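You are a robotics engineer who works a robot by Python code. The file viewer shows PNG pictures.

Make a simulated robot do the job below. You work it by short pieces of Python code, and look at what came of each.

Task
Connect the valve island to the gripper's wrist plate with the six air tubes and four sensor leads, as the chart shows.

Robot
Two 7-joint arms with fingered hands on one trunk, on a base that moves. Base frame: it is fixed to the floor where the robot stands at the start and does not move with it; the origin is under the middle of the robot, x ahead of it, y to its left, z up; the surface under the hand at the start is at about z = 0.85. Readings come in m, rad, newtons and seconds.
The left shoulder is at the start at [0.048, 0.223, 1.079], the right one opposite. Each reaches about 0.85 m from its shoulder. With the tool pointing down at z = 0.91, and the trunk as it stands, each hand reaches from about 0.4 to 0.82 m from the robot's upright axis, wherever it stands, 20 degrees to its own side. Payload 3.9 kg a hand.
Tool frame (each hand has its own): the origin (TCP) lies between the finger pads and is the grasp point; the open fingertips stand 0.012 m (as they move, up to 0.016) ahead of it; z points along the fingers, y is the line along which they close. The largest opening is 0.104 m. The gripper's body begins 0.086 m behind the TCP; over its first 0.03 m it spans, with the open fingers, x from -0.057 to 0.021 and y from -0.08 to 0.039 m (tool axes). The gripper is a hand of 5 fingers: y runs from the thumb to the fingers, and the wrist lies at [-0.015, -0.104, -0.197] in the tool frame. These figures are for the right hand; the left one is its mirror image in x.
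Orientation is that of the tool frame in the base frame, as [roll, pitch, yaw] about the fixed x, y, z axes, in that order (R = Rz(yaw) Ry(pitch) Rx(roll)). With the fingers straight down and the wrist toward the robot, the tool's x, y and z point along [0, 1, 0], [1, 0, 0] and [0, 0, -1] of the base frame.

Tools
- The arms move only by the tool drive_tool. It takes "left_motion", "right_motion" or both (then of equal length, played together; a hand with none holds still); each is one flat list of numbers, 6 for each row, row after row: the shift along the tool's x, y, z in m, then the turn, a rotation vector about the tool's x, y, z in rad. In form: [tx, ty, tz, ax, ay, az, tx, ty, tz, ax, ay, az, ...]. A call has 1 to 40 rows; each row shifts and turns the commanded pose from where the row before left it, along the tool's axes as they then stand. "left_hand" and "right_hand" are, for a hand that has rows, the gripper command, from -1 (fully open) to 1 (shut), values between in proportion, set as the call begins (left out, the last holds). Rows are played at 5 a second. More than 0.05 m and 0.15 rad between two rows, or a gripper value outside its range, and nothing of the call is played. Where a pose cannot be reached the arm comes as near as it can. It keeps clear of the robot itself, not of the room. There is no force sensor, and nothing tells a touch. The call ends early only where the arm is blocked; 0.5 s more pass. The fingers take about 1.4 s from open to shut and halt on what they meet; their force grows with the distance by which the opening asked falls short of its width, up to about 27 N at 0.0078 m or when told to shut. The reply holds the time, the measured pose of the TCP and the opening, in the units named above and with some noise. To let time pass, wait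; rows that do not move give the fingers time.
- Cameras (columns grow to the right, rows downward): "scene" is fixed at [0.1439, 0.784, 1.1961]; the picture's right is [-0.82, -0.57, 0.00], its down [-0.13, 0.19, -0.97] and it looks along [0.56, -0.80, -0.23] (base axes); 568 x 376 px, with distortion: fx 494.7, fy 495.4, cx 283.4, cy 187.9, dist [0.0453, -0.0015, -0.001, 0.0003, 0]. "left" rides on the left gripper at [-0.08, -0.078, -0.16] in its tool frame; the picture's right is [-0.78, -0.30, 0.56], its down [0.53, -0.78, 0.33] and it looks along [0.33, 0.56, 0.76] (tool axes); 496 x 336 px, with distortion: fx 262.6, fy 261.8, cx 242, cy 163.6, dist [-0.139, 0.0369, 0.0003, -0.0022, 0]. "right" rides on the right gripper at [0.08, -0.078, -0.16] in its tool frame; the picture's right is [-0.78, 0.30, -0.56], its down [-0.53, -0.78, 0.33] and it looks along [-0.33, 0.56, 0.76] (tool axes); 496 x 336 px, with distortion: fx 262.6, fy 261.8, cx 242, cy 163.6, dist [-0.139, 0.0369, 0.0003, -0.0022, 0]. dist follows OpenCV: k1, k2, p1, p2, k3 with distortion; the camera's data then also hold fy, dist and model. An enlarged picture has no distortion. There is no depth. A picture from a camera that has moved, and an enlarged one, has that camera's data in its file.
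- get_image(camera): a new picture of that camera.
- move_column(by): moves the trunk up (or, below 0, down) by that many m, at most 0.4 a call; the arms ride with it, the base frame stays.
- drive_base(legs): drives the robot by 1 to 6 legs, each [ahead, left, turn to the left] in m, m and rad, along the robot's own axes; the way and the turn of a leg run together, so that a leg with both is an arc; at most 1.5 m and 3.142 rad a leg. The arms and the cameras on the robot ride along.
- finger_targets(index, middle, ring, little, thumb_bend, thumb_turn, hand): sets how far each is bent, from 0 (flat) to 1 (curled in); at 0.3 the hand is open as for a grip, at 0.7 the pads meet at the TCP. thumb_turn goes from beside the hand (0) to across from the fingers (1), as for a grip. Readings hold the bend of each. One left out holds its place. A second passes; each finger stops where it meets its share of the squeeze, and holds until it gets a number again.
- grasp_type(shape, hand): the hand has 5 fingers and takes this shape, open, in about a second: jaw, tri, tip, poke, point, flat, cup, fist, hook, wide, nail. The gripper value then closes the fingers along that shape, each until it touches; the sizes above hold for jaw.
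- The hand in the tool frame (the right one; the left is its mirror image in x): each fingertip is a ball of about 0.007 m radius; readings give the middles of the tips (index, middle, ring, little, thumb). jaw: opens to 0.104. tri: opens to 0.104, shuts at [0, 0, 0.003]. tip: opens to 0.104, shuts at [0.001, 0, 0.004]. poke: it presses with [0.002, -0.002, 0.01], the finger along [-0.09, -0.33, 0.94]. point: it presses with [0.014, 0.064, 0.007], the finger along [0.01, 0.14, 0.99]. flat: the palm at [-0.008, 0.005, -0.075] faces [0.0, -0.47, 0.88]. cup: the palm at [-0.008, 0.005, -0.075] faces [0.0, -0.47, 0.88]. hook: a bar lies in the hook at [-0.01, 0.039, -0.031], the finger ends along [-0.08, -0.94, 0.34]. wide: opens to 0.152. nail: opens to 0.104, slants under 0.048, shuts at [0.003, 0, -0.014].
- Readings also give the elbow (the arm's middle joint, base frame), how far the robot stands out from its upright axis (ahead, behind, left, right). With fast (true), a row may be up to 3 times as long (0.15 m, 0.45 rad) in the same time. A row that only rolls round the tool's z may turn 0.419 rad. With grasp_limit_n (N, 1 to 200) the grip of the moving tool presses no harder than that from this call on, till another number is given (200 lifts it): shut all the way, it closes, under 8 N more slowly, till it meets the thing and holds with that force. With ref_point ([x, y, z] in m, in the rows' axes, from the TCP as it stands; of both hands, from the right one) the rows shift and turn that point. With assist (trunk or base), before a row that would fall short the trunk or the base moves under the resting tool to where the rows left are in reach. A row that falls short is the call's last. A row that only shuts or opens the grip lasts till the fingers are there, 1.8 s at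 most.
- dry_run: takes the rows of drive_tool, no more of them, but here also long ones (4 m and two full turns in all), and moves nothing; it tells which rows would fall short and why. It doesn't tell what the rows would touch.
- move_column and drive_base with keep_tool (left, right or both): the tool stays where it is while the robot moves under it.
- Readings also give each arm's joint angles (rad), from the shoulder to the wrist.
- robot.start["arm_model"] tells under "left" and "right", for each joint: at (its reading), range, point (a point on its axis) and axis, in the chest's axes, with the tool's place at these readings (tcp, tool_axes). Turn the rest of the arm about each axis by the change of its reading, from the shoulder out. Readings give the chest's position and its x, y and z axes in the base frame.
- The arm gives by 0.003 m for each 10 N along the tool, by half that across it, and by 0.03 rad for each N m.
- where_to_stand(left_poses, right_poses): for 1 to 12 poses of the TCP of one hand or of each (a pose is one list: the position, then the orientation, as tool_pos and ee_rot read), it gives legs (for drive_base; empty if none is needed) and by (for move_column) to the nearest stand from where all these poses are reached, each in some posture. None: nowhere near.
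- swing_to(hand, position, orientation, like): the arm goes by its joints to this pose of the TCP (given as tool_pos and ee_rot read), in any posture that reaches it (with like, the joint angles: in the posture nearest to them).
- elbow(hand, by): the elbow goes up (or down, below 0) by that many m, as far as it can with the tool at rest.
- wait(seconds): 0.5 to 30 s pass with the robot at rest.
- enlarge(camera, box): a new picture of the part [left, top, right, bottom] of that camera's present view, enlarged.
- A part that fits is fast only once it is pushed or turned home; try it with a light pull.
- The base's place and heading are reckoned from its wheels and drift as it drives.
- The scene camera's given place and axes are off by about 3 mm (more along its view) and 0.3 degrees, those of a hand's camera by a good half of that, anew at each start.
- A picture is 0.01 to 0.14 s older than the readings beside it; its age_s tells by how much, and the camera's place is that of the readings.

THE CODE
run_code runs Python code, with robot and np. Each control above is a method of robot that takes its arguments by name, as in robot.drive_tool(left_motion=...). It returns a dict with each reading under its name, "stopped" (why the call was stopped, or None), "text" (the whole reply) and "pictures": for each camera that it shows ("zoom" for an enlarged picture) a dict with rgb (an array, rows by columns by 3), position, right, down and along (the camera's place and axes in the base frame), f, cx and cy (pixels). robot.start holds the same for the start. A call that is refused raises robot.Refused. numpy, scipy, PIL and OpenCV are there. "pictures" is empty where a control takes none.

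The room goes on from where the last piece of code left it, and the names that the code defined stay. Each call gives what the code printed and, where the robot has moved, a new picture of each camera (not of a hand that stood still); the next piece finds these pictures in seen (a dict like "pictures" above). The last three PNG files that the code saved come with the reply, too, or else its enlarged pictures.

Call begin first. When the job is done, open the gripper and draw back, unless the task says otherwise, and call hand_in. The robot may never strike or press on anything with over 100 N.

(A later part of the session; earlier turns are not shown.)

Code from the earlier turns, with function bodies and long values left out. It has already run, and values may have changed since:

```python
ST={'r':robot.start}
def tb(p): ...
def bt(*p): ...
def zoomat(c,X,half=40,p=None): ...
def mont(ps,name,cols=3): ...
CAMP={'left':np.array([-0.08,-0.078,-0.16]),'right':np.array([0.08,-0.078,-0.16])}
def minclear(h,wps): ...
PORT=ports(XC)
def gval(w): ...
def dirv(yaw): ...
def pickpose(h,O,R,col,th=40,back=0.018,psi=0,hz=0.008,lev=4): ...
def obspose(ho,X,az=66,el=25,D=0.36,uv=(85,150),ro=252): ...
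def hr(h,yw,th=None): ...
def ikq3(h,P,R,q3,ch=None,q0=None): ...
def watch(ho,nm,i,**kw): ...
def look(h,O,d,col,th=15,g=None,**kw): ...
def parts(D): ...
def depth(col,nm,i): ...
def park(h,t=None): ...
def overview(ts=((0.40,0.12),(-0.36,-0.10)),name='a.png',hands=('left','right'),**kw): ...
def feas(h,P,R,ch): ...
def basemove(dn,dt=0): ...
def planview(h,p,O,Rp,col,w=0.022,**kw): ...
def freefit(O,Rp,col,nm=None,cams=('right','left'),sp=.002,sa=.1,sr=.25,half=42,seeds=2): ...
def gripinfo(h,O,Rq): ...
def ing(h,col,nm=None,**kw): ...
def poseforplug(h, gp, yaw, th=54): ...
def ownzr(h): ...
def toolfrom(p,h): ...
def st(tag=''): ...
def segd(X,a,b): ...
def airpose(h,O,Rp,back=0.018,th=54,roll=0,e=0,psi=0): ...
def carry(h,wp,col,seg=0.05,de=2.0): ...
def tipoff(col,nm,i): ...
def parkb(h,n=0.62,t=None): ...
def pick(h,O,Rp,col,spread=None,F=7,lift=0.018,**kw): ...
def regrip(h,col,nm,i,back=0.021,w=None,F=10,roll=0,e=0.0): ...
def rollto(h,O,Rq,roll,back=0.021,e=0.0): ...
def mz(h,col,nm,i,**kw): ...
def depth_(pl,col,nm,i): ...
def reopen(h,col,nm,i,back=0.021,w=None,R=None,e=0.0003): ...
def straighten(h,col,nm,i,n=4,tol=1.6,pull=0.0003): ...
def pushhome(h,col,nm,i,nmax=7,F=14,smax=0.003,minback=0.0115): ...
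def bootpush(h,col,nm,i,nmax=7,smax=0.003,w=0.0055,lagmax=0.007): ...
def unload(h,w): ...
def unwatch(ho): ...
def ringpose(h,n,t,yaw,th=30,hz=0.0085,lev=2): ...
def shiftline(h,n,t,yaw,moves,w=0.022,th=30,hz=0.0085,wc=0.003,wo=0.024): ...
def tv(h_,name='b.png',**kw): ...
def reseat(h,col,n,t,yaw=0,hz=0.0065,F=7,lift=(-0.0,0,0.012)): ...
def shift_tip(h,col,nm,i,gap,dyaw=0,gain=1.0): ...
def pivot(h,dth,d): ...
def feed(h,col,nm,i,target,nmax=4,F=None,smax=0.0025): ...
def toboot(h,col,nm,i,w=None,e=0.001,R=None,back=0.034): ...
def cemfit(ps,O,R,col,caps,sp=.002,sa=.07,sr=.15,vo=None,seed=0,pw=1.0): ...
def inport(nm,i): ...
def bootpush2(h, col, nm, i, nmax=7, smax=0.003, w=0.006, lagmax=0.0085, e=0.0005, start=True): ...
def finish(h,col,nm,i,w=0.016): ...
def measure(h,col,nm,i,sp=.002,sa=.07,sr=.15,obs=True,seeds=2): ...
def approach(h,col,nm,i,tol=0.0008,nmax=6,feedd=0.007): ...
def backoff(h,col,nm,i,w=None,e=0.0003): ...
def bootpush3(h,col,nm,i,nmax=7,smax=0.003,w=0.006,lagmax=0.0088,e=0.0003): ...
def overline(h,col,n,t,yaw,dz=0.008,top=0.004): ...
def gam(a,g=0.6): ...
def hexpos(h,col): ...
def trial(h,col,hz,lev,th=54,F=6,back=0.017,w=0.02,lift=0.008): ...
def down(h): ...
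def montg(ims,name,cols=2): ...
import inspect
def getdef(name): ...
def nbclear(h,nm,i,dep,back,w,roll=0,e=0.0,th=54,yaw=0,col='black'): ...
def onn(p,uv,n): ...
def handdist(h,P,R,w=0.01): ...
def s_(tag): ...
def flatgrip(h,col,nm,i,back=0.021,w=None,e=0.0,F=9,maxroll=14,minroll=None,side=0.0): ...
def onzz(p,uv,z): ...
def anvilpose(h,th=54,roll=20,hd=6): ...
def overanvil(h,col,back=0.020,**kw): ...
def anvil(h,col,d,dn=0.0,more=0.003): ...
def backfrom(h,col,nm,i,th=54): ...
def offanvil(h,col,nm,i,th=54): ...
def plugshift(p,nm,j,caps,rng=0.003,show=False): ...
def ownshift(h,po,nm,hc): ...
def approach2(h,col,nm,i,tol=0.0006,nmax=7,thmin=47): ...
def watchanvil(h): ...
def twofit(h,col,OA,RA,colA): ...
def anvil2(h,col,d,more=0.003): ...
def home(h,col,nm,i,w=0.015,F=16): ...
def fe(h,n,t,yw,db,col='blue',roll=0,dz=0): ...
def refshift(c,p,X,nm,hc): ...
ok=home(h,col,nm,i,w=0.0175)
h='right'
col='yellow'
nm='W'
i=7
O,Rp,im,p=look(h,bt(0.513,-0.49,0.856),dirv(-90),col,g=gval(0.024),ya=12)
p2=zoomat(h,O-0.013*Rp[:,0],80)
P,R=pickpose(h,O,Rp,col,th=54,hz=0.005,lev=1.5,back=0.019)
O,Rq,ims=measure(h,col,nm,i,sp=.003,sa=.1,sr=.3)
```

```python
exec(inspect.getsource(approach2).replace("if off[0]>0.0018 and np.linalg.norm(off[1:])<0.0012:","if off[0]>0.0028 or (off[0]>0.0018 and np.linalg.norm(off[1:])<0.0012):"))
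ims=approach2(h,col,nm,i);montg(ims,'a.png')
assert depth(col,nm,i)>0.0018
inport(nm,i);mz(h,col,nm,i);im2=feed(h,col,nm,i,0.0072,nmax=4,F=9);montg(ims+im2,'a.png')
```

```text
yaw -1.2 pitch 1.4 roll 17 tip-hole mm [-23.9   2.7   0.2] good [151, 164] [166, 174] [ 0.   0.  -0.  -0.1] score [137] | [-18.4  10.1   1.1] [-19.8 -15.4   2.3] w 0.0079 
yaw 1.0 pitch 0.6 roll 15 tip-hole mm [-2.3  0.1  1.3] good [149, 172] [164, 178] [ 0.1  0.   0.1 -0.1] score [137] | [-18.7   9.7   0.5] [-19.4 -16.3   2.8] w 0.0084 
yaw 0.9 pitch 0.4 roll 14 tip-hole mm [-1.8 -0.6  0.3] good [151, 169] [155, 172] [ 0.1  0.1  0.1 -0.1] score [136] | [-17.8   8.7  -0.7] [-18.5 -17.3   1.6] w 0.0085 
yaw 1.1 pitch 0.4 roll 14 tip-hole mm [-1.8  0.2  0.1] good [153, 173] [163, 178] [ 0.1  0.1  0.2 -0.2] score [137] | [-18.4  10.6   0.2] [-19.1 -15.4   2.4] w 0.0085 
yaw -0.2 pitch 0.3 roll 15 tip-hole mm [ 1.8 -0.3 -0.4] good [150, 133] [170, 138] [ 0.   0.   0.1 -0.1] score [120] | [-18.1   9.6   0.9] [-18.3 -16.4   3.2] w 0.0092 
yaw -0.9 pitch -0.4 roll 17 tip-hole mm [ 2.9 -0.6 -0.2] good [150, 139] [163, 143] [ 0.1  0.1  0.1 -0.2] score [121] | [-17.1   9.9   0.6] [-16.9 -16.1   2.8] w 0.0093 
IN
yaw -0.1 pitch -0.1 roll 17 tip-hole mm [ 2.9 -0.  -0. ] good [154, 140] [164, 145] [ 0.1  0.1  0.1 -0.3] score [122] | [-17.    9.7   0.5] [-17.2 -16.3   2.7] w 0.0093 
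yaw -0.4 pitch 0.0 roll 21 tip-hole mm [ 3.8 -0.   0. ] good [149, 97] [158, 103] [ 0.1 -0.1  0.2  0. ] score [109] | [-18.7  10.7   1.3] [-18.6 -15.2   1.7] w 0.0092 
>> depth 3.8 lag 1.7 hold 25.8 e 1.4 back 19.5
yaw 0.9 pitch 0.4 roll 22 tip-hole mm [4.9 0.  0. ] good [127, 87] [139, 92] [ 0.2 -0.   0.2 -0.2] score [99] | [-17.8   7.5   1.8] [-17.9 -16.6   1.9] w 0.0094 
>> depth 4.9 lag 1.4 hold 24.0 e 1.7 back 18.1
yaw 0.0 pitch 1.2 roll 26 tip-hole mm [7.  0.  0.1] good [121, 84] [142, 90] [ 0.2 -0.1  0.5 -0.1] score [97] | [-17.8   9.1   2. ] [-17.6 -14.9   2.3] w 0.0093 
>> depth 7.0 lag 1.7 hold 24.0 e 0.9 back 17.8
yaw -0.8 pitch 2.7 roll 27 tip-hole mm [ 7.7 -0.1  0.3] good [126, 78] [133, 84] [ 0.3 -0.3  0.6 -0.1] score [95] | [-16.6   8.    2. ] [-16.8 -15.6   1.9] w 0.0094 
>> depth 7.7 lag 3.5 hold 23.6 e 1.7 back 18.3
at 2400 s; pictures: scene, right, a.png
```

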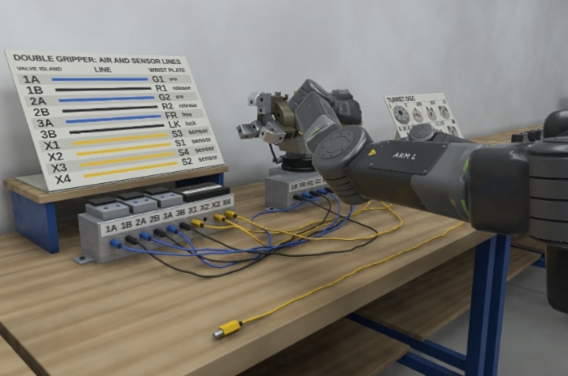

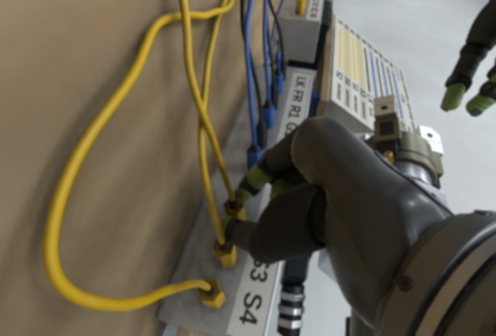

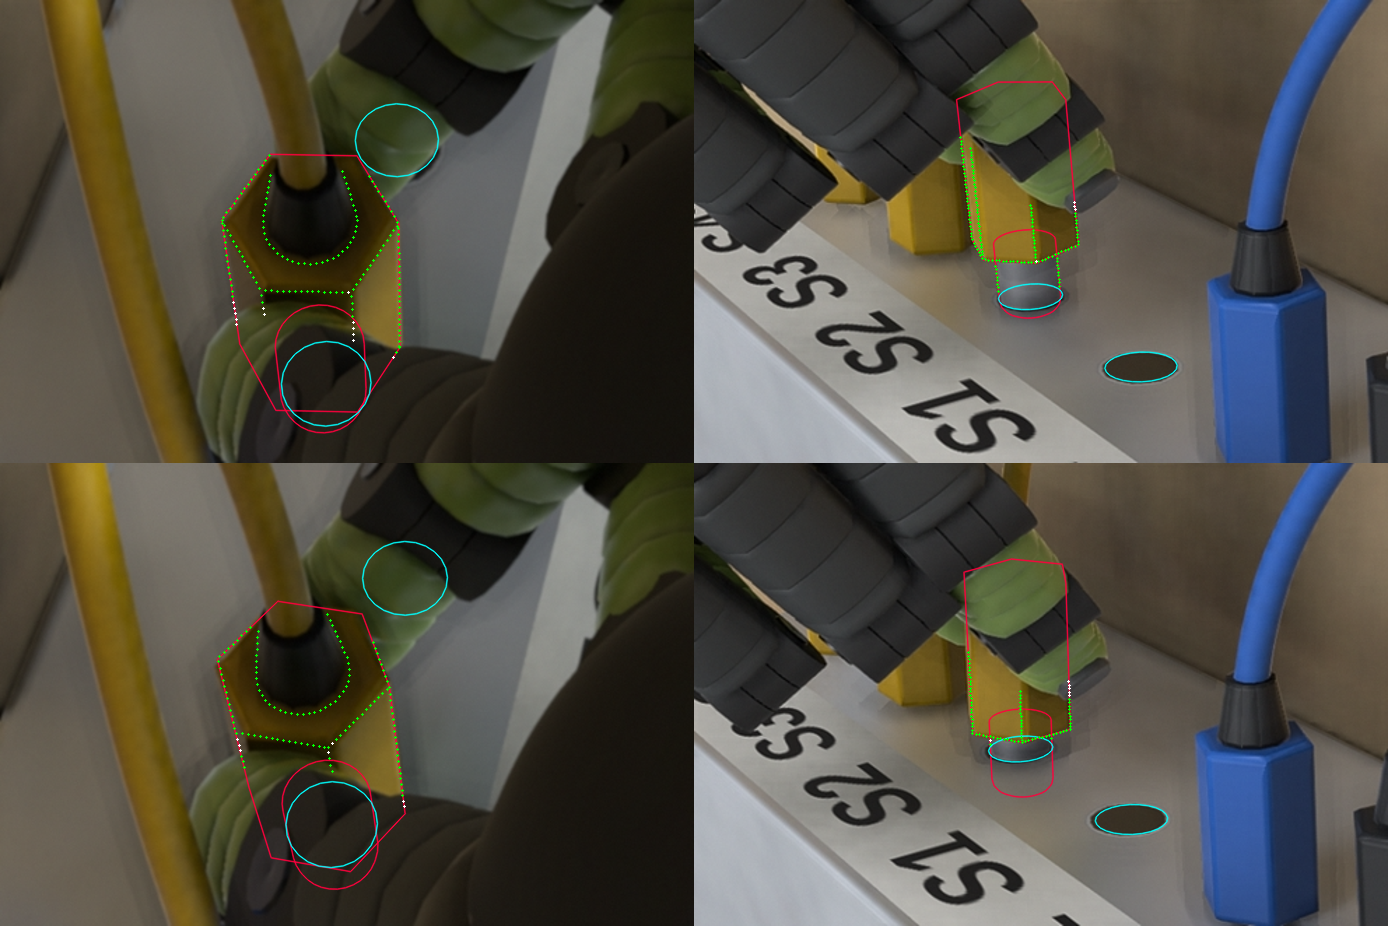

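```python
import inspect
for f in ['home','pushhome','finish','straighten','feed','approach2']:
    try:
        print(getdef(f))
    except Exception as e:
        print(f,e)
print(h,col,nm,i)
```

```text
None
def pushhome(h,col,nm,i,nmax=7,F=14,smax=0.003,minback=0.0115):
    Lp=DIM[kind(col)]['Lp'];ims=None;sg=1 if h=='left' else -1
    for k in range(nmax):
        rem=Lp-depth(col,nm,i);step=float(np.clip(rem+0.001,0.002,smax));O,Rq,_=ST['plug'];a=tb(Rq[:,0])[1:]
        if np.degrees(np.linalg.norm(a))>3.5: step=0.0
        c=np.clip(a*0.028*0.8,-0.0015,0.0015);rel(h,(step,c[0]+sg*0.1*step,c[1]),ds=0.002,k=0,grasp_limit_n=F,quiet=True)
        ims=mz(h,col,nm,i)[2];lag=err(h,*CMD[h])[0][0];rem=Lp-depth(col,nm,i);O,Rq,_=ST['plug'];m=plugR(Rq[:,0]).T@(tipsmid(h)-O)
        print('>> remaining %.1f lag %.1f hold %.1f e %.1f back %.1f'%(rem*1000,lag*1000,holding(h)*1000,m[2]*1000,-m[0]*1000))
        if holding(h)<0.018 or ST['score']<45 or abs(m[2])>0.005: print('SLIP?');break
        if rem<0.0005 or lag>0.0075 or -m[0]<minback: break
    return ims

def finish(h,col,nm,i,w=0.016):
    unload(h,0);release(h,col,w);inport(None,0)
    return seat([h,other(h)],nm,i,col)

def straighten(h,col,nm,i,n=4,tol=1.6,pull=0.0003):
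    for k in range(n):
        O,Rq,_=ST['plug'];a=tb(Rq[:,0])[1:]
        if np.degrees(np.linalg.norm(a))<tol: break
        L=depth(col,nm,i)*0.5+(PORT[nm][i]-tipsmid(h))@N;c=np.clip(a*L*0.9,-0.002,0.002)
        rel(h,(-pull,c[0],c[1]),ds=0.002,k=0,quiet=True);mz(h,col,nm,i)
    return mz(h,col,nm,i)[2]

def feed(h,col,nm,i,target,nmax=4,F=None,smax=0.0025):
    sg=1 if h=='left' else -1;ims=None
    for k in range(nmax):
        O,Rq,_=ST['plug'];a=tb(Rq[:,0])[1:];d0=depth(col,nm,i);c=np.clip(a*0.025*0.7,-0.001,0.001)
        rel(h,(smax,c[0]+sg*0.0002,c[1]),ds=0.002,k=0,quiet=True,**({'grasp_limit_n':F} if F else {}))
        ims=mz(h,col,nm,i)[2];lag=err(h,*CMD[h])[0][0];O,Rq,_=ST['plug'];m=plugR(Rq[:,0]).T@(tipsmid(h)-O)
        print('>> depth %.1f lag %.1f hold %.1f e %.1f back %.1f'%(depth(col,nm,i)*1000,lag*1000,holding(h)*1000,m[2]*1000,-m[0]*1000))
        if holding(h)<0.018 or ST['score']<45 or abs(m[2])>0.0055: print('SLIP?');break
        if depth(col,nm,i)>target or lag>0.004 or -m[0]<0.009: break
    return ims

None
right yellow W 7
at 2400 s; pictures: none, as the robot has not moved
```

```python
ims=straighten(h,col,nm,i)
ok=home(h,col,nm,i,w=0.0175);print(ok)
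```

```text
yaw -0.2 pitch 1.3 roll 27 tip-hole mm [ 8.  -0.   0.1] good [121, 74] [135, 79] [ 0.2 -0.1  0.4 -0.1] score [94] | [-16.5   8.7   1.7] [-17.8 -14.8   2.6] w 0.0073 
yaw -0.2 pitch 1.2 roll 26 tip-hole mm [ 8.  -0.   0.1] good [122, 74] [136, 80] [ 0.2 -0.1  0.4 -0.1] score [95] | [-16.5   8.8   1.6] [-17.9 -14.8   2.5] w 0.0073 
yaw 1.4 pitch -1.5 roll 24 tip-hole mm [10.6  0.2 -0.2] good [120, 83] [138, 88] [ 0.3  0.2  0.2 -0.3] score [96] | [-17.6   8.5   1.4] [-16.6 -14.5   2.4] w 0.0076 
>> remaining 2.3 lag 3.8 hold 23.0 e 1.4 back 18.6
right at [ 0.8268 -0.3011  0.892 ] err mm [ 4.4 -1.1 -0.1] deg [ 0.1 -0.2 -0.1] w 0.0076
yaw 1.1 pitch -1.8 roll 20 tip-hole mm [12.6  0.2 -0.3] good [148, 78] [154, 84] [ 0.2  0.  -0.  -0. ] score [107] | [-18.9   9.    2.3] [-17.8 -13.9   3.4] w 0.0076 
>> remaining 0.4 lag 4.4 hold 23.0 e 1.6 back 18.2
right at [ 0.8271 -0.3012  0.8919] err mm [ 5.3 -1.   0. ] deg [ 0.1 -0.2 -0.1] w 0.0077
right (array([0.6, 1.7]), [6])
left (array([-1.2, -0.7]), [6])
W 7 O [ 0.8473 -0.2974  0.8869] yaw 0.6 pitch -1.4 roll 19 front-face mm [-0.5  0.   0.2] [200, 239] [206, 245] [-0.1 -0.  -0.1  0. ]
{'V': {6: 'yellow', 4: 'blue', 8: 'yellow', 3: 'black', 5: 'black', 1: 'black', 2: 'blue', 0: 'blue', 9: 'yellow'}, 'W': {1: 'blue', 9: 'yellow', 8: 'yellow', 4: 'black', 2: 'black', 0: 'black', 5: 'blue', 3: 'blue', 7: 'yellow'}}
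True
at 2407 s; pictures: scene, right, c.png, a.png
```

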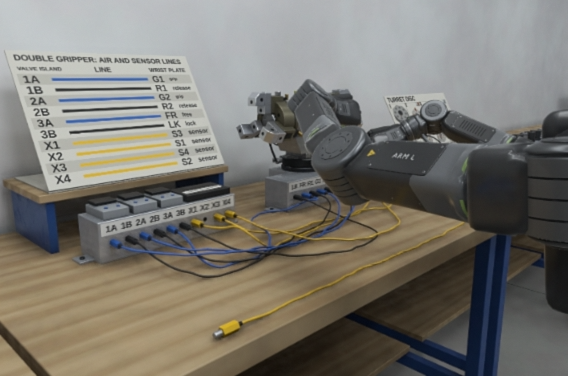

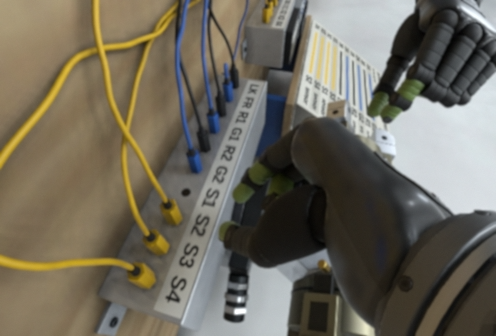

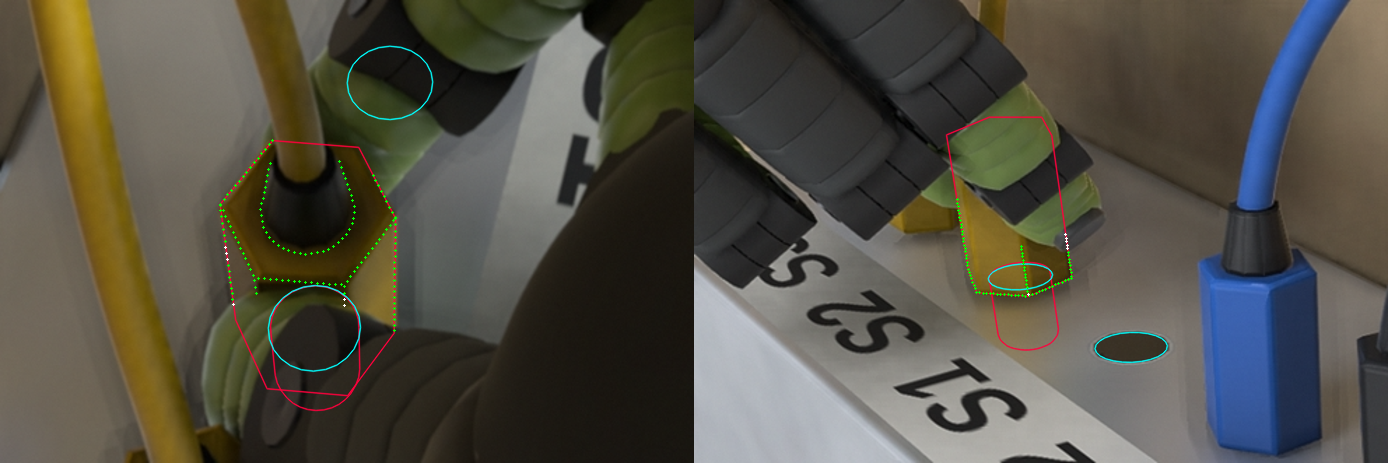

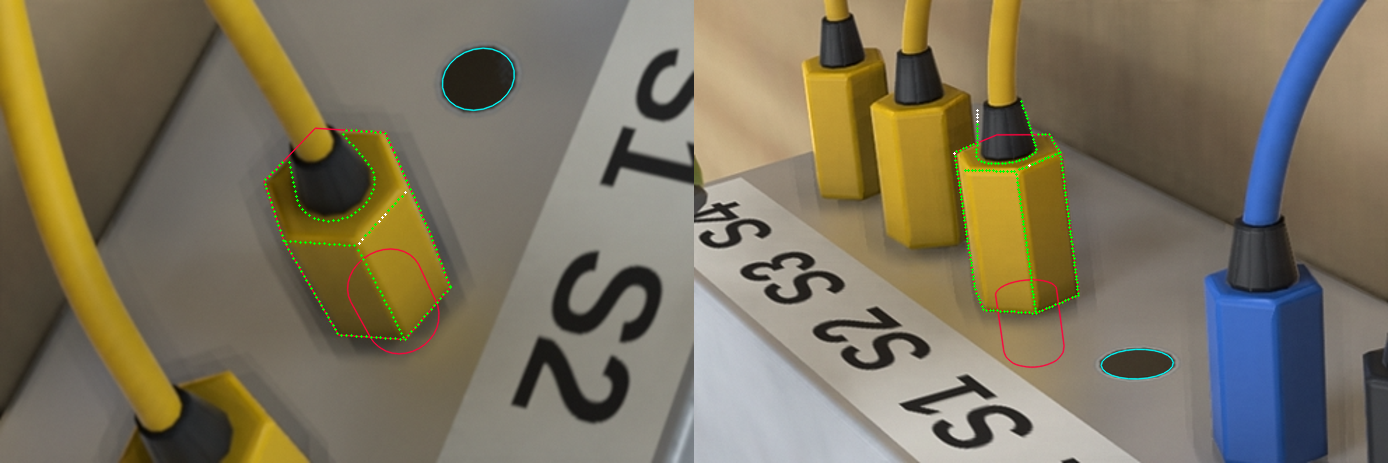

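```python
unwatch('left');park('right');overview(name='b.png')
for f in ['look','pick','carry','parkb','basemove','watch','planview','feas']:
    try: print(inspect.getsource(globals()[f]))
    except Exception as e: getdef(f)
```

```text
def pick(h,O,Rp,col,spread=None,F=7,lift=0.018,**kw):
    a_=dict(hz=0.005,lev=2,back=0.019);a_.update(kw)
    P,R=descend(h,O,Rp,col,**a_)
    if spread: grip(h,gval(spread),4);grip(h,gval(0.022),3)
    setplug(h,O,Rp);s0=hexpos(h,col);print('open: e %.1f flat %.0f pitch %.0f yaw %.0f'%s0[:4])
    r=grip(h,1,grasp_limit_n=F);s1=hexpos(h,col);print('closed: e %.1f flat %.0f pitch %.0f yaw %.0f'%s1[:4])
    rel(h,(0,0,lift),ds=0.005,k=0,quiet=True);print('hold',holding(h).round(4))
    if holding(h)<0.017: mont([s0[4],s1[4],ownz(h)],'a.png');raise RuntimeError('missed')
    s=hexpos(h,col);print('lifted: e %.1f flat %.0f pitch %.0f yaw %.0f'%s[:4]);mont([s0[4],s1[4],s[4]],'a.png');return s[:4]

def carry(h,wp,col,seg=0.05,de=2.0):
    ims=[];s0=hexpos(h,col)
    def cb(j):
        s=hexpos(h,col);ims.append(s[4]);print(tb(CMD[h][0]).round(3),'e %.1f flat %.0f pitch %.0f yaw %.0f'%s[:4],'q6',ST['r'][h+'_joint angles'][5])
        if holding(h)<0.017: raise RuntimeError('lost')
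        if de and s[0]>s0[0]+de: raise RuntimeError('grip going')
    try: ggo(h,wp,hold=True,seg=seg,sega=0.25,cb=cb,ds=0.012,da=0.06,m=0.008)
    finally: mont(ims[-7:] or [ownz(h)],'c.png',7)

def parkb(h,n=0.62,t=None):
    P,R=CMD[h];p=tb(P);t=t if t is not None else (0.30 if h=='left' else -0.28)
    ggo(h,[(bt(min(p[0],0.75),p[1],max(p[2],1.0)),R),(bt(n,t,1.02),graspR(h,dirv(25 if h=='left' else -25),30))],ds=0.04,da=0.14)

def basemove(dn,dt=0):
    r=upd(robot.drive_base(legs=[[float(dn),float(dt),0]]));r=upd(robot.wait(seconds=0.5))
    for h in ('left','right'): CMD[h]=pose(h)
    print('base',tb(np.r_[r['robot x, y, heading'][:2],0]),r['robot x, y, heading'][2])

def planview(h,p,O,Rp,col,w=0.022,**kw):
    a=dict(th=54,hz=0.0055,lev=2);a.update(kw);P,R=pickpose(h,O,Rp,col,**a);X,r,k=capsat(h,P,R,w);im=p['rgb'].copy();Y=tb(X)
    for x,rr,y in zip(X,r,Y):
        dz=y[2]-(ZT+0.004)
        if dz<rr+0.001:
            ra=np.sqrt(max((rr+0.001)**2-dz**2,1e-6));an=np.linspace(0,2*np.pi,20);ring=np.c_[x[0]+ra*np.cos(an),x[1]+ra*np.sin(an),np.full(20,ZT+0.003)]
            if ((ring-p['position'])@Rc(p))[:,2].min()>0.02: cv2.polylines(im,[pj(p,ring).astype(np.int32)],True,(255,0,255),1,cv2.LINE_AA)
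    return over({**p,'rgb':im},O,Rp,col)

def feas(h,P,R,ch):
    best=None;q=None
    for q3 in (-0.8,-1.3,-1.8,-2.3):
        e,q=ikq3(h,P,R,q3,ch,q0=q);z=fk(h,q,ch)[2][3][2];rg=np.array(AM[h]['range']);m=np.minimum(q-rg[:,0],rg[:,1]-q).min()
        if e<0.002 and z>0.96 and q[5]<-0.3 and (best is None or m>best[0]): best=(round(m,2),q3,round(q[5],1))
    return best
at 2430 s; pictures: scene, right, left, b.png
```

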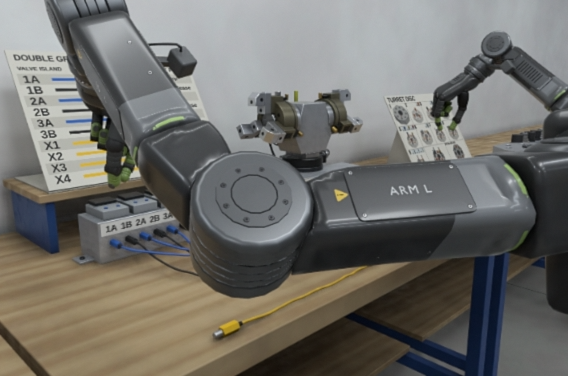

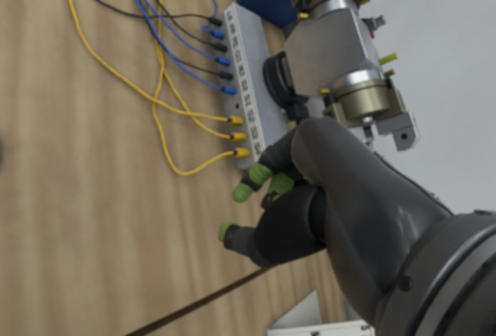

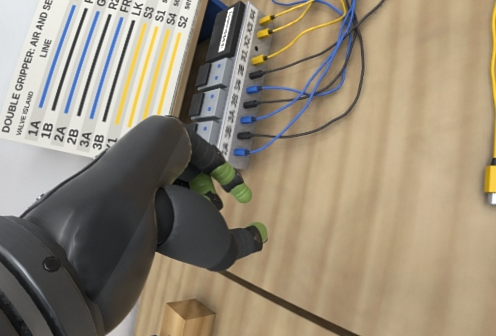

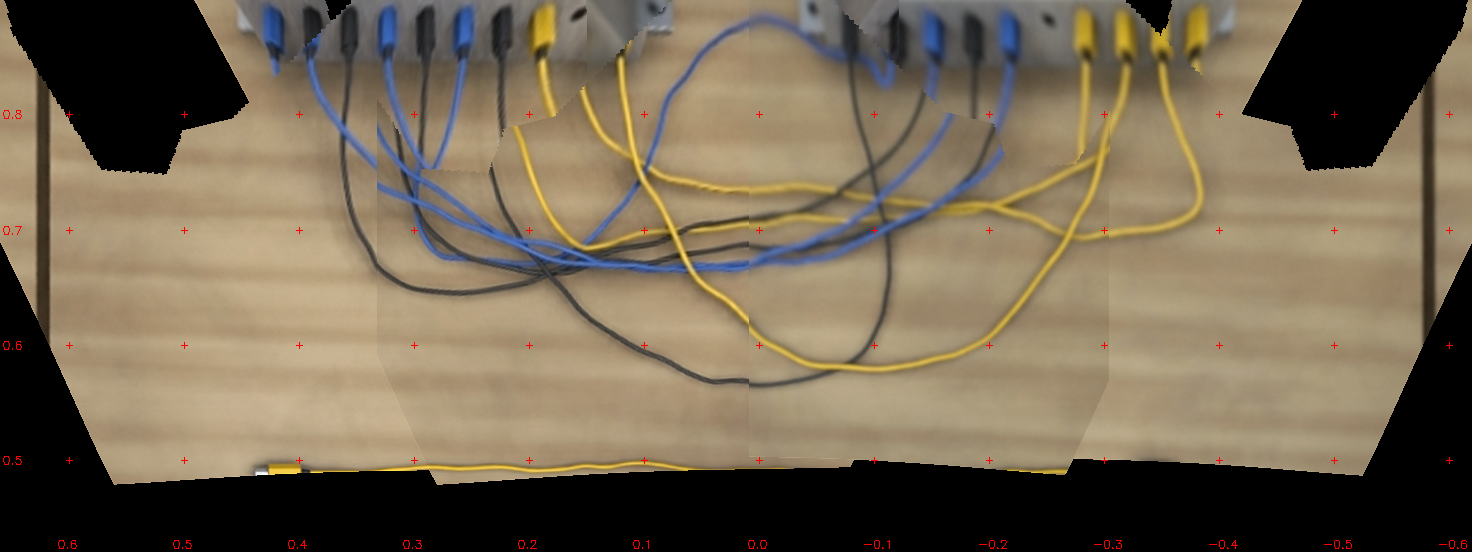

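```python
parkb('left');parkb('right');basemove(-0.03)
h='right';col='yellow';nm='W';i=6
O,Rp,im,p=look(h,bt(0.49,-0.353,0.856),dirv(-90),col,g=gval(0.024),ya=12)
print(tb(O),tb(Rp[:,0]))
mont([im,planview(h,p,O,Rp,col,w=0.023,back=0.0195,hz=0.005,lev=1.5,th=54)],'a.png')
```

```text
base [0.0562 0.0272 0.    ] -0.177
O [ 0.4919 -0.3528  0.856 ] yaw -89.7 pitch 0.0 roll 0 [123] 123 0.01 moved 0.3
[ 0.4919 -0.3528  0.856 ] [ 0.0057 -1.      0.    ]
at 2445 s; pictures: scene, right, left, a.png
```

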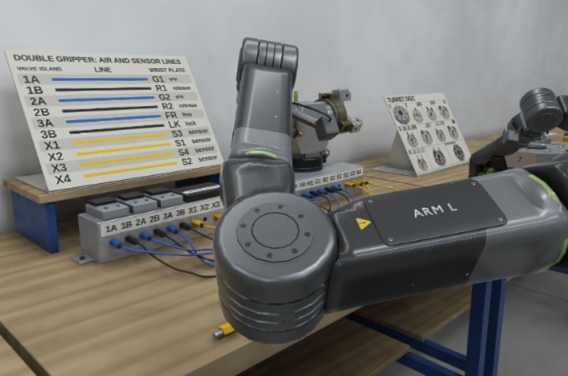

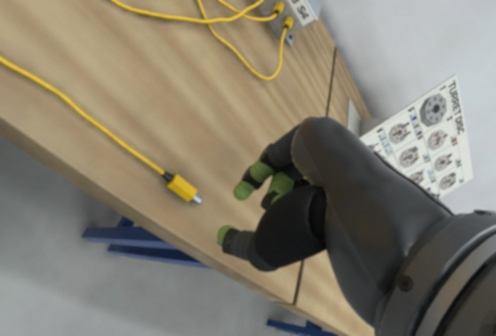

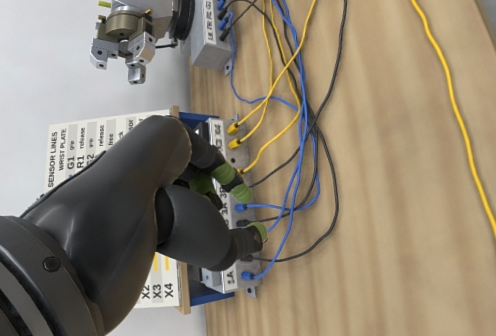

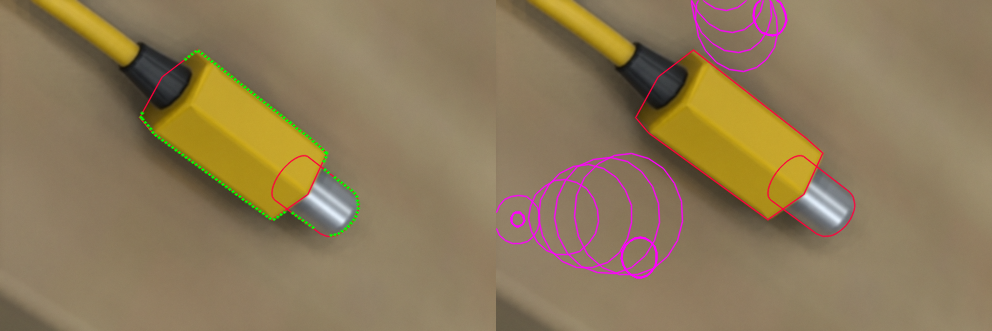

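```python
getdef('pickpose');getdef('descend');getdef('watch')
P,R=pickpose(h,O,Rp,col,th=54,hz=0.005,lev=1.5,back=0.0195)
print([k for k in ST['r'].keys() if 'chest' in k])
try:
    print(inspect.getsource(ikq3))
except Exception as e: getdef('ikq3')
```

```text
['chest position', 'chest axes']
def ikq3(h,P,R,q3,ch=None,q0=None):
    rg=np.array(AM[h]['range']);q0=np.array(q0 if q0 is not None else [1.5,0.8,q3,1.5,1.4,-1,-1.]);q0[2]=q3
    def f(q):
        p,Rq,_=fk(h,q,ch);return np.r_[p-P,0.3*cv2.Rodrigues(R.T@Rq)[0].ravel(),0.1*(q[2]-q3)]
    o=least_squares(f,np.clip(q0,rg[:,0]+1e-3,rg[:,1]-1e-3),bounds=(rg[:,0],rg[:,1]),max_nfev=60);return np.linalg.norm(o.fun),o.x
at 2445 s; pictures: none, as the robot has not moved
```

```python
print(getdef('fk'));print(getdef('watch'));print(getdef('home'));print(getdef('approach2'))
print(feas(h,P,R,None))
```

```text
None
None
(np.float64(0.18), -2.3, np.float64(-1.8))
at 2445 s; pictures: none, as the robot has not moved
```

```python
s=pick(h,O,Rp,col,w=0.023,back=0.0195,hz=0.005,lev=1.5,th=54,lift=0.014,F=7);print(s)
```

```text
clear [('W7b', (265.7, 3)), ('W8b', (266.9, 3))] cam [ 0.4123 -0.1528  0.8846]
right at [ 0.4923 -0.3291  0.8579] err mm [-0.  -0.9 -1.5] deg [ 0.2  0.4 -0.1] w 0.0231
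[ 0.5106 -0.3326  0.8569] [ 0.4723 -0.333   0.8574] [1.555, 1.012, -1.812, 2.297, 0.318, -1.946, 0.909]
open: e -0.0 flat -26 pitch -0 yaw -0
closed: e 0.3 flat -26 pitch 0 yaw -4
hold 0.0271
lifted: e 1.2 flat 22 pitch -1 yaw -5
(np.float64(1.1823211869698347), np.float64(22.474755302742572), np.float64(-0.6369078472829333), np.float64(-5.316564786293574))
at 2453 s; pictures: scene, right, a.png
```

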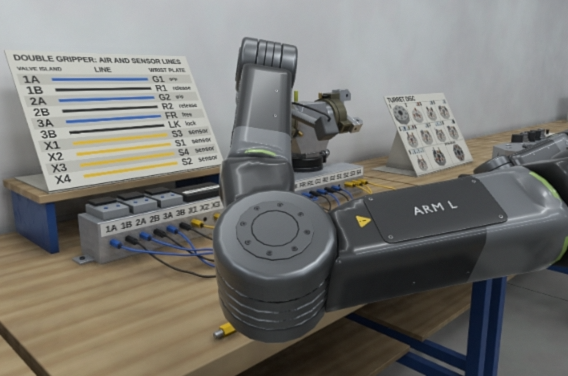

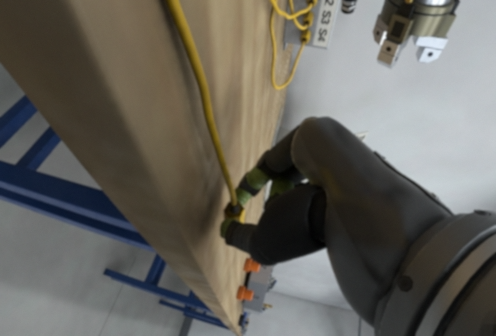

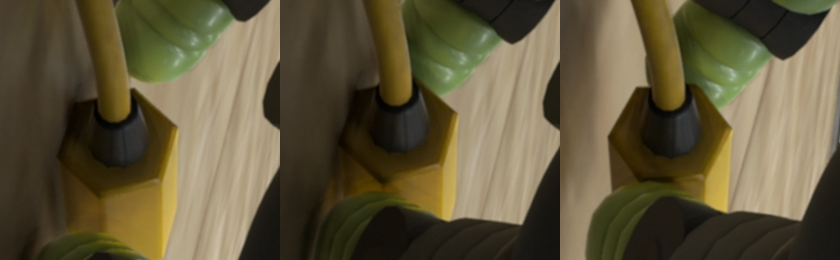

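```python
tp=tb(PORT[nm][i])[1];print(tp)
carry(h,[(bt(0.52,-0.325,0.895),hr(h,-75)),(bt(0.60,-0.30,0.92),hr(h,-45)),(bt(0.68,-0.28,0.93),hr(h,-18)),(bt(0.745,tp,0.925),hr(h,0))],col,seg=0.05,de=2.0)
```

```text
-0.26746376798480226
[ 0.506 -0.328  0.883] e 1.1 flat 21 pitch 0 yaw -7 q6 -1.824
[ 0.52  -0.325  0.895] e 1.1 flat 20 pitch 1 yaw -7 q6 -1.682
[ 0.546 -0.317  0.903] e 1.1 flat 21 pitch 0 yaw -6 q6 -1.464
[ 0.573 -0.308  0.912] e 1.0 flat 21 pitch 1 yaw -8 q6 -1.213
[ 0.6  -0.3   0.92] e 1.0 flat 23 pitch 2 yaw -10 q6 -0.956
[ 0.64  -0.29   0.925] e 0.9 flat 22 pitch 3 yaw -10 q6 -0.82
[ 0.68 -0.28  0.93] e 1.1 flat 18 pitch 2 yaw -8 q6 -0.654
[ 0.713 -0.274  0.928] e 1.0 flat 10 pitch 3 yaw -7 q6 -0.695
[ 0.745 -0.267  0.925] e 1.0 flat 11 pitch 3 yaw -9 q6 -0.829
at 2466 s; pictures: scene, right, c.png
```

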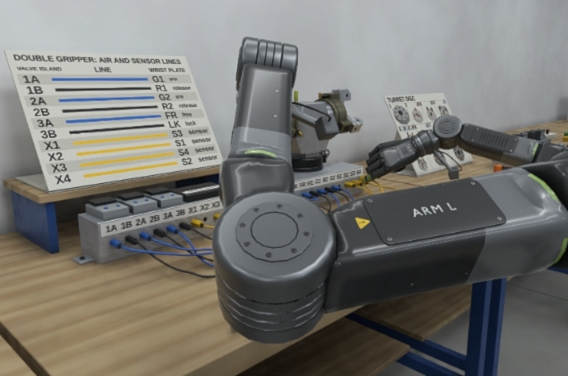

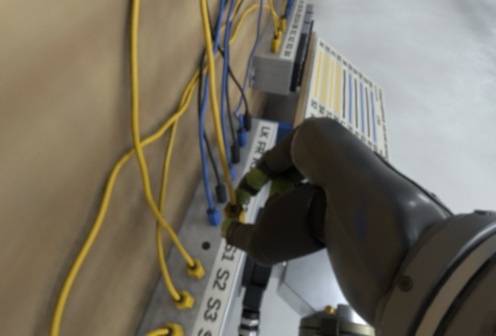

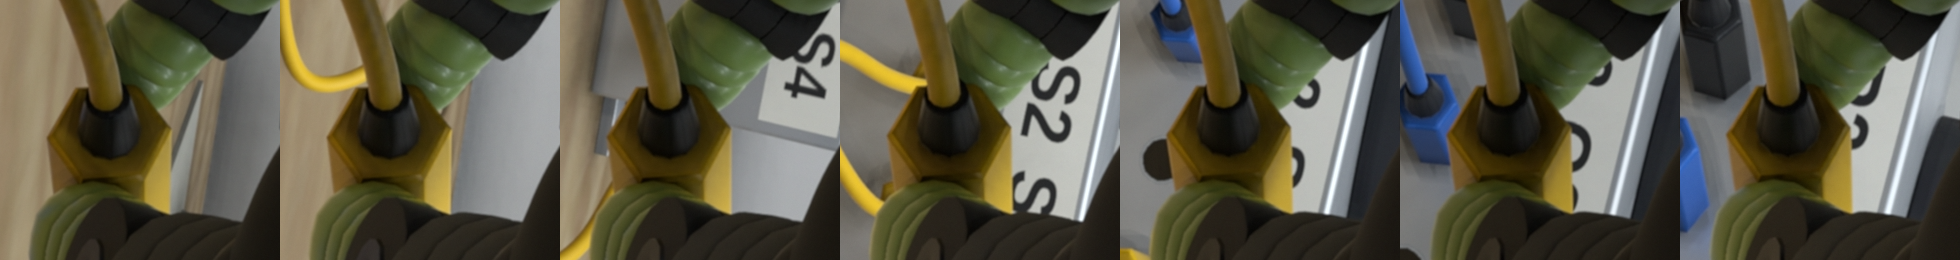

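```python
print(getdef('obspose'))
for az in (56,58,60,62,64):
    P,R=obspose('left',PORT[nm][i],az=az);print(az,tb(P).round(3),feas('left',P,R,None))
```

```text
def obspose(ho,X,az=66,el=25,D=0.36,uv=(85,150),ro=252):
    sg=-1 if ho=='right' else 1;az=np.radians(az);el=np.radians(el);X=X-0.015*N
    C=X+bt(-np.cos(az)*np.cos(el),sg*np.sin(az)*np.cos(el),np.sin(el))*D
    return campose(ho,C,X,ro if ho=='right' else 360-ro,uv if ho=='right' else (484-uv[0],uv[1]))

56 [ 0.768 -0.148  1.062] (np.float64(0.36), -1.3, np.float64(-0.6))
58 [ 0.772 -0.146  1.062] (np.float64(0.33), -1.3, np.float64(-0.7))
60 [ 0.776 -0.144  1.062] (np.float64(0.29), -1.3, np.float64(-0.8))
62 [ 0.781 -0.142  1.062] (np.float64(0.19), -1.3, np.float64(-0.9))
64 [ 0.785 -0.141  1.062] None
at 2466 s; pictures: none, as the robot has not moved
```

```python
watch('left',nm,i,az=60)
carry(h,[(bt(0.78,tp,0.905),hr(h,0)),(bt(0.788,tp,0.890),hr(h,0))],col,seg=0.05,de=2.0)
r_=measure(h,col,nm,i,sp=.003,sa=.1,sr=.3)
print(getdef('gripinfo'))
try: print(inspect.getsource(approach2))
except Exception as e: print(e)
```

```text
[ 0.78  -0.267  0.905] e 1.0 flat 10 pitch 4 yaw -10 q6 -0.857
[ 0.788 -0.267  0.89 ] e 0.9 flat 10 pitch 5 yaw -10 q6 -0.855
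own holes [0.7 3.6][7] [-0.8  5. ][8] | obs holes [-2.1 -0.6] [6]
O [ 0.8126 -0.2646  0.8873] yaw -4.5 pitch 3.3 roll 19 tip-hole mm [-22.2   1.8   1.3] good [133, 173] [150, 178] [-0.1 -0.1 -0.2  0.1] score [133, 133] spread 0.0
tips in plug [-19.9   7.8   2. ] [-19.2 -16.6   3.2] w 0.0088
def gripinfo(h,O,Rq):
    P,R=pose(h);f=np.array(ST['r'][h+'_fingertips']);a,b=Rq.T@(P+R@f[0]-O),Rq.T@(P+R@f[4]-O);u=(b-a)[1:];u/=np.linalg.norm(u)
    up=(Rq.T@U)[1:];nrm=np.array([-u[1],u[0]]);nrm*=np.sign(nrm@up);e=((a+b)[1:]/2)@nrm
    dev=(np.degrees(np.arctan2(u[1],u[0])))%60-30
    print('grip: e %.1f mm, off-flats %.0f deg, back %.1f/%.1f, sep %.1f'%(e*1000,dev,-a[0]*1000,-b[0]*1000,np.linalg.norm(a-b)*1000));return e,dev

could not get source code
at 2478 s; pictures: scene, right, left, c.png
```

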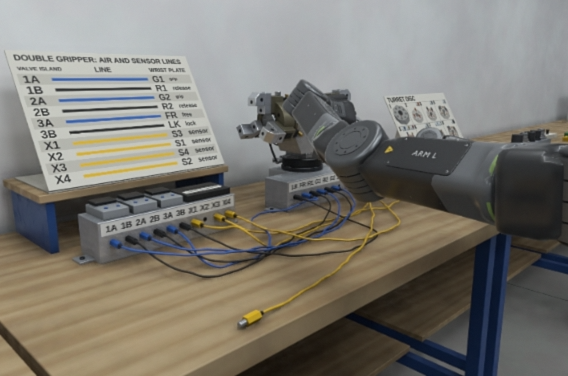

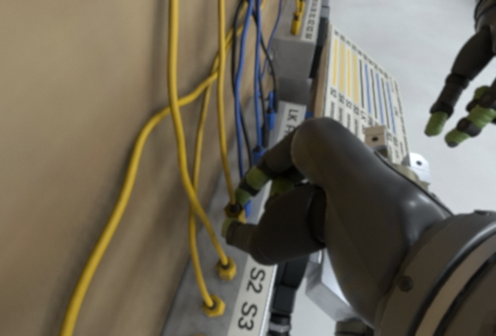

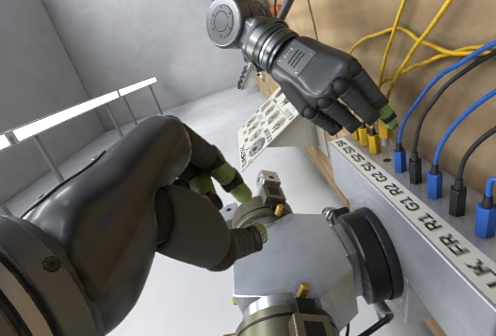

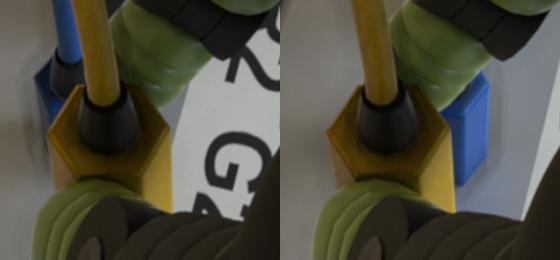

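```python
O,Rq,_=ST['plug'];gripinfo(h,O,Rq)
montg(r_[2],'a.png',2)
```

```text
grip: e 1.6 mm, off-flats 8 deg, back 21.7/21.0, sep 24.4
at 2478 s; pictures: a.png
```

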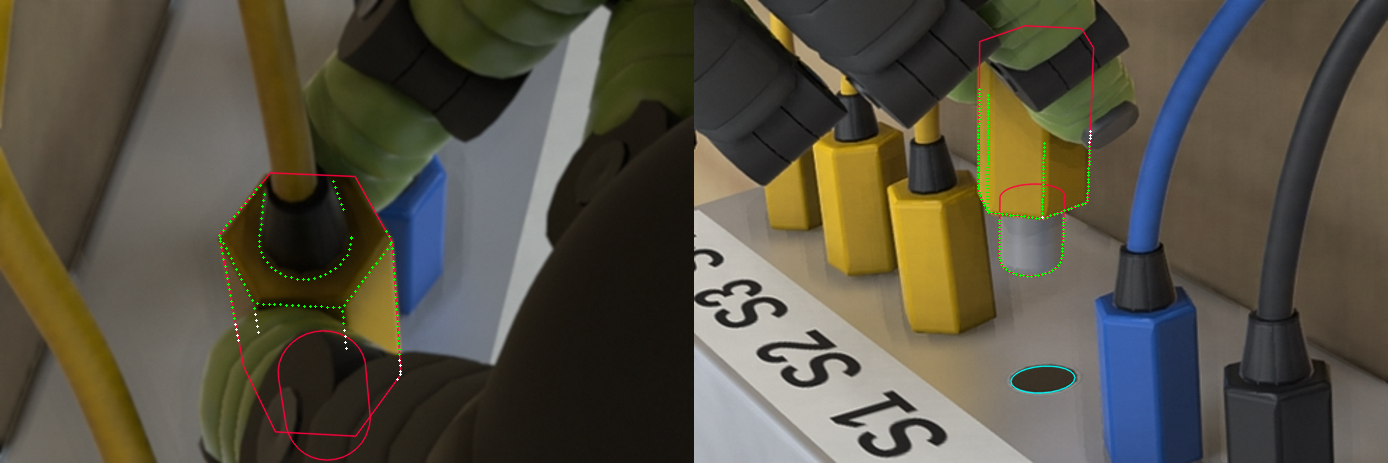

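```python
r_=approach2(h,col,nm,i);print(type(r_))
```

```text
yaw -4.4 pitch 3.4 roll 20 tip-hole mm [-22.1   1.9   1.3] good [132, 175] [150, 180] [-0.1 -0.1 -0.2  0.1] score [137] | [-20.    7.8   2. ] [-19.3 -16.6   3.2] w 0.0088 
yaw -0.1 pitch 0.8 roll 21 tip-hole mm [-2.3  0.5  0.2] good [124, 113] [128, 115] [-0. -0. -0. -0.] score [105] | [-20.7   7.7   1.6] [-20.1 -16.7   2.9] w 0.009 
yaw 1.3 pitch 1.0 roll 21 tip-hole mm [2.1 0.8 0.1] good [125, 91] [132, 91] [-0.  -0.1 -0.  -0. ] score [94] | [-20.5   7.6   0.6] [-20.5 -16.8   2. ] w 0.009 
IN
<class 'list'>
at 2480 s; pictures: scene, right, 6024_zoom.png, 6026_zoom.png, 6028_zoom.png
```

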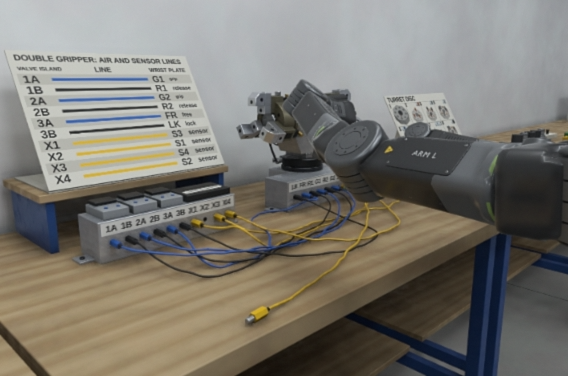

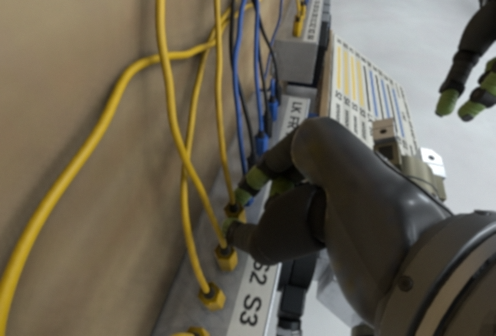

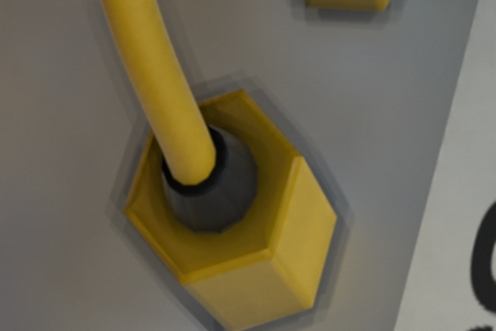

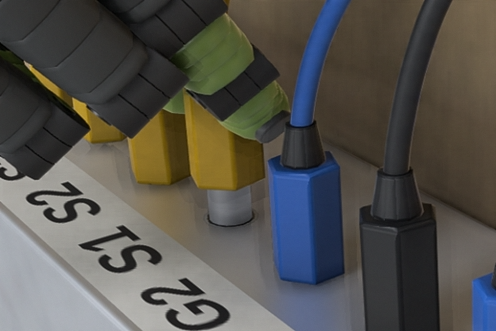

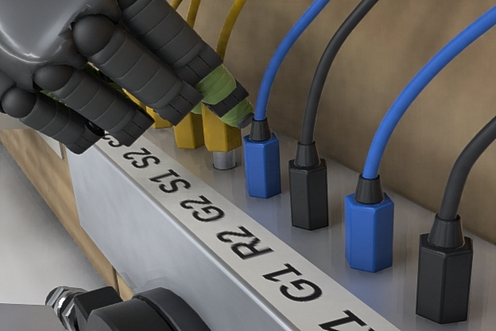

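```python
inport(nm,i);mz(h,col,nm,i)
ims=feed(h,col,nm,i,0.0072,nmax=4,F=9);montg(ims,'a.png',2)
```

```text
yaw 0.2 pitch 1.0 roll 21 tip-hole mm [2.2 0.  0. ] good [123, 90] [131, 91] [ 0.1 -0.2  0.1  0. ] score [93] | [-20.7   7.8   0.7] [-20.2 -16.6   2. ] w 0.009 
yaw 1.5 pitch 1.4 roll 26 tip-hole mm [4.2 0.1 0.1] good [112, 87] [123, 87] [ 0.2 -0.   0.1 -0.2] score [90] | [-20.9   8.1   3.5] [-19.8 -15.5   3.7] w 0.0078 
>> depth 4.2 lag -1.0 hold 23.6 e 1.9 back 21.2
yaw 1.2 pitch 0.5 roll 26 tip-hole mm [5.5 0.1 0. ] good [113, 82] [126, 82] [ 0.3 -0.1  0.  -0.1] score [89] | [-20.8   8.3   2.4] [-19.6 -15.2   2.6] w 0.0091 
>> depth 5.5 lag -0.0 hold 23.6 e 2.4 back 21.0
yaw 1.1 pitch 0.5 roll 27 tip-hole mm [7.  0.1 0. ] good [109, 80] [123, 82] [ 0.2 -0.1  0.1 -0.1] score [87] | [-19.9   8.    3.3] [-17.9 -15.6   4. ] w 0.0075 
>> depth 7.0 lag 1.7 hold 23.7 e 1.6 back 21.4
yaw 0.3 pitch 0.2 roll 26 tip-hole mm [7.7 0.  0. ] good [113, 71] [130, 71] [ 0.2 -0.1  0.1 -0. ] score [85] | [-20.1   8.3   3.5] [-19.2 -15.7   3.4] w 0.0076 
>> depth 7.8 lag 1.8 hold 24.0 e 2.2 back 20.4
at 2483 s; pictures: scene, right, a.png
```

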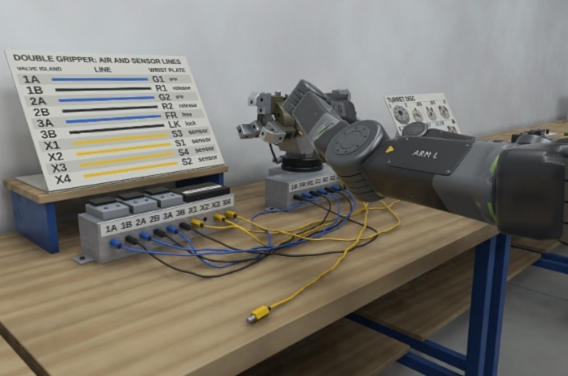

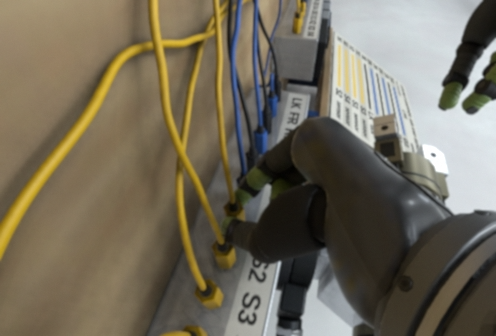

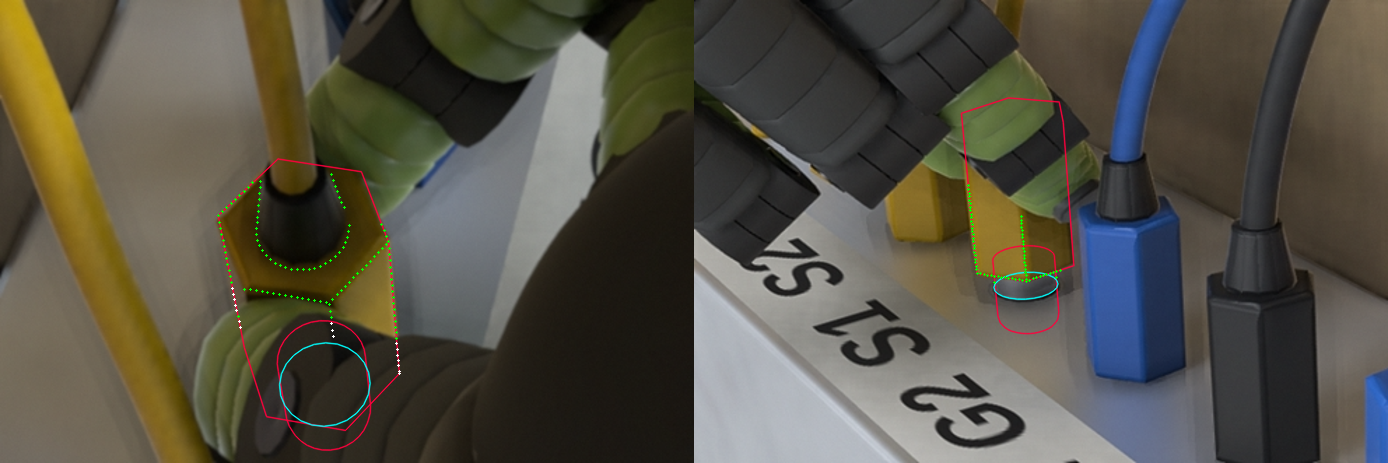

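```python
ok=home(h,col,nm,i,w=0.0175);print(ok)
```

```text
yaw -0.3 pitch -0.5 roll 25 tip-hole mm [11.6 -0.1 -0.1] good [113, 66] [128, 67] [ 0.2 -0.1  0.4 -0.1] score [84] | [-20.3   8.    2.1] [-18.5 -14.7   3. ] w 0.0074 
>> remaining 1.3 lag 0.4 hold 22.9 e 2.9 back 19.6
yaw -0.8 pitch -0.8 roll 25 tip-hole mm [13.1 -0.1 -0.1] good [113, 69] [124, 70] [ 0.5 -0.2  0.5 -0. ] score [83] | [-20.4   7.1   1.2] [-18.4 -15.6   2. ] w 0.0074 
>> remaining -0.1 lag 2.2 hold 22.9 e 2.5 back 20.4
right None
left None
W 6 O [ 0.8478 -0.2688  0.8867] yaw 0.9 pitch -0.7 roll 19 front-face mm [ 0.1 -1.3 -0.1] [208, 236] [211, 251] [-1.1  0.7 -0.2 -0.1]
{'V': {6: 'yellow', 4: 'blue', 8: 'yellow', 3: 'black', 5: 'black', 1: 'black', 2: 'blue', 0: 'blue', 9: 'yellow'}, 'W': {1: 'blue', 9: 'yellow', 8: 'yellow', 4: 'black', 2: 'black', 0: 'black', 5: 'blue', 3: 'blue', 7: 'yellow', 6: 'yellow'}}
True
at 2490 s; pictures: scene, right, c.png, a.png
```

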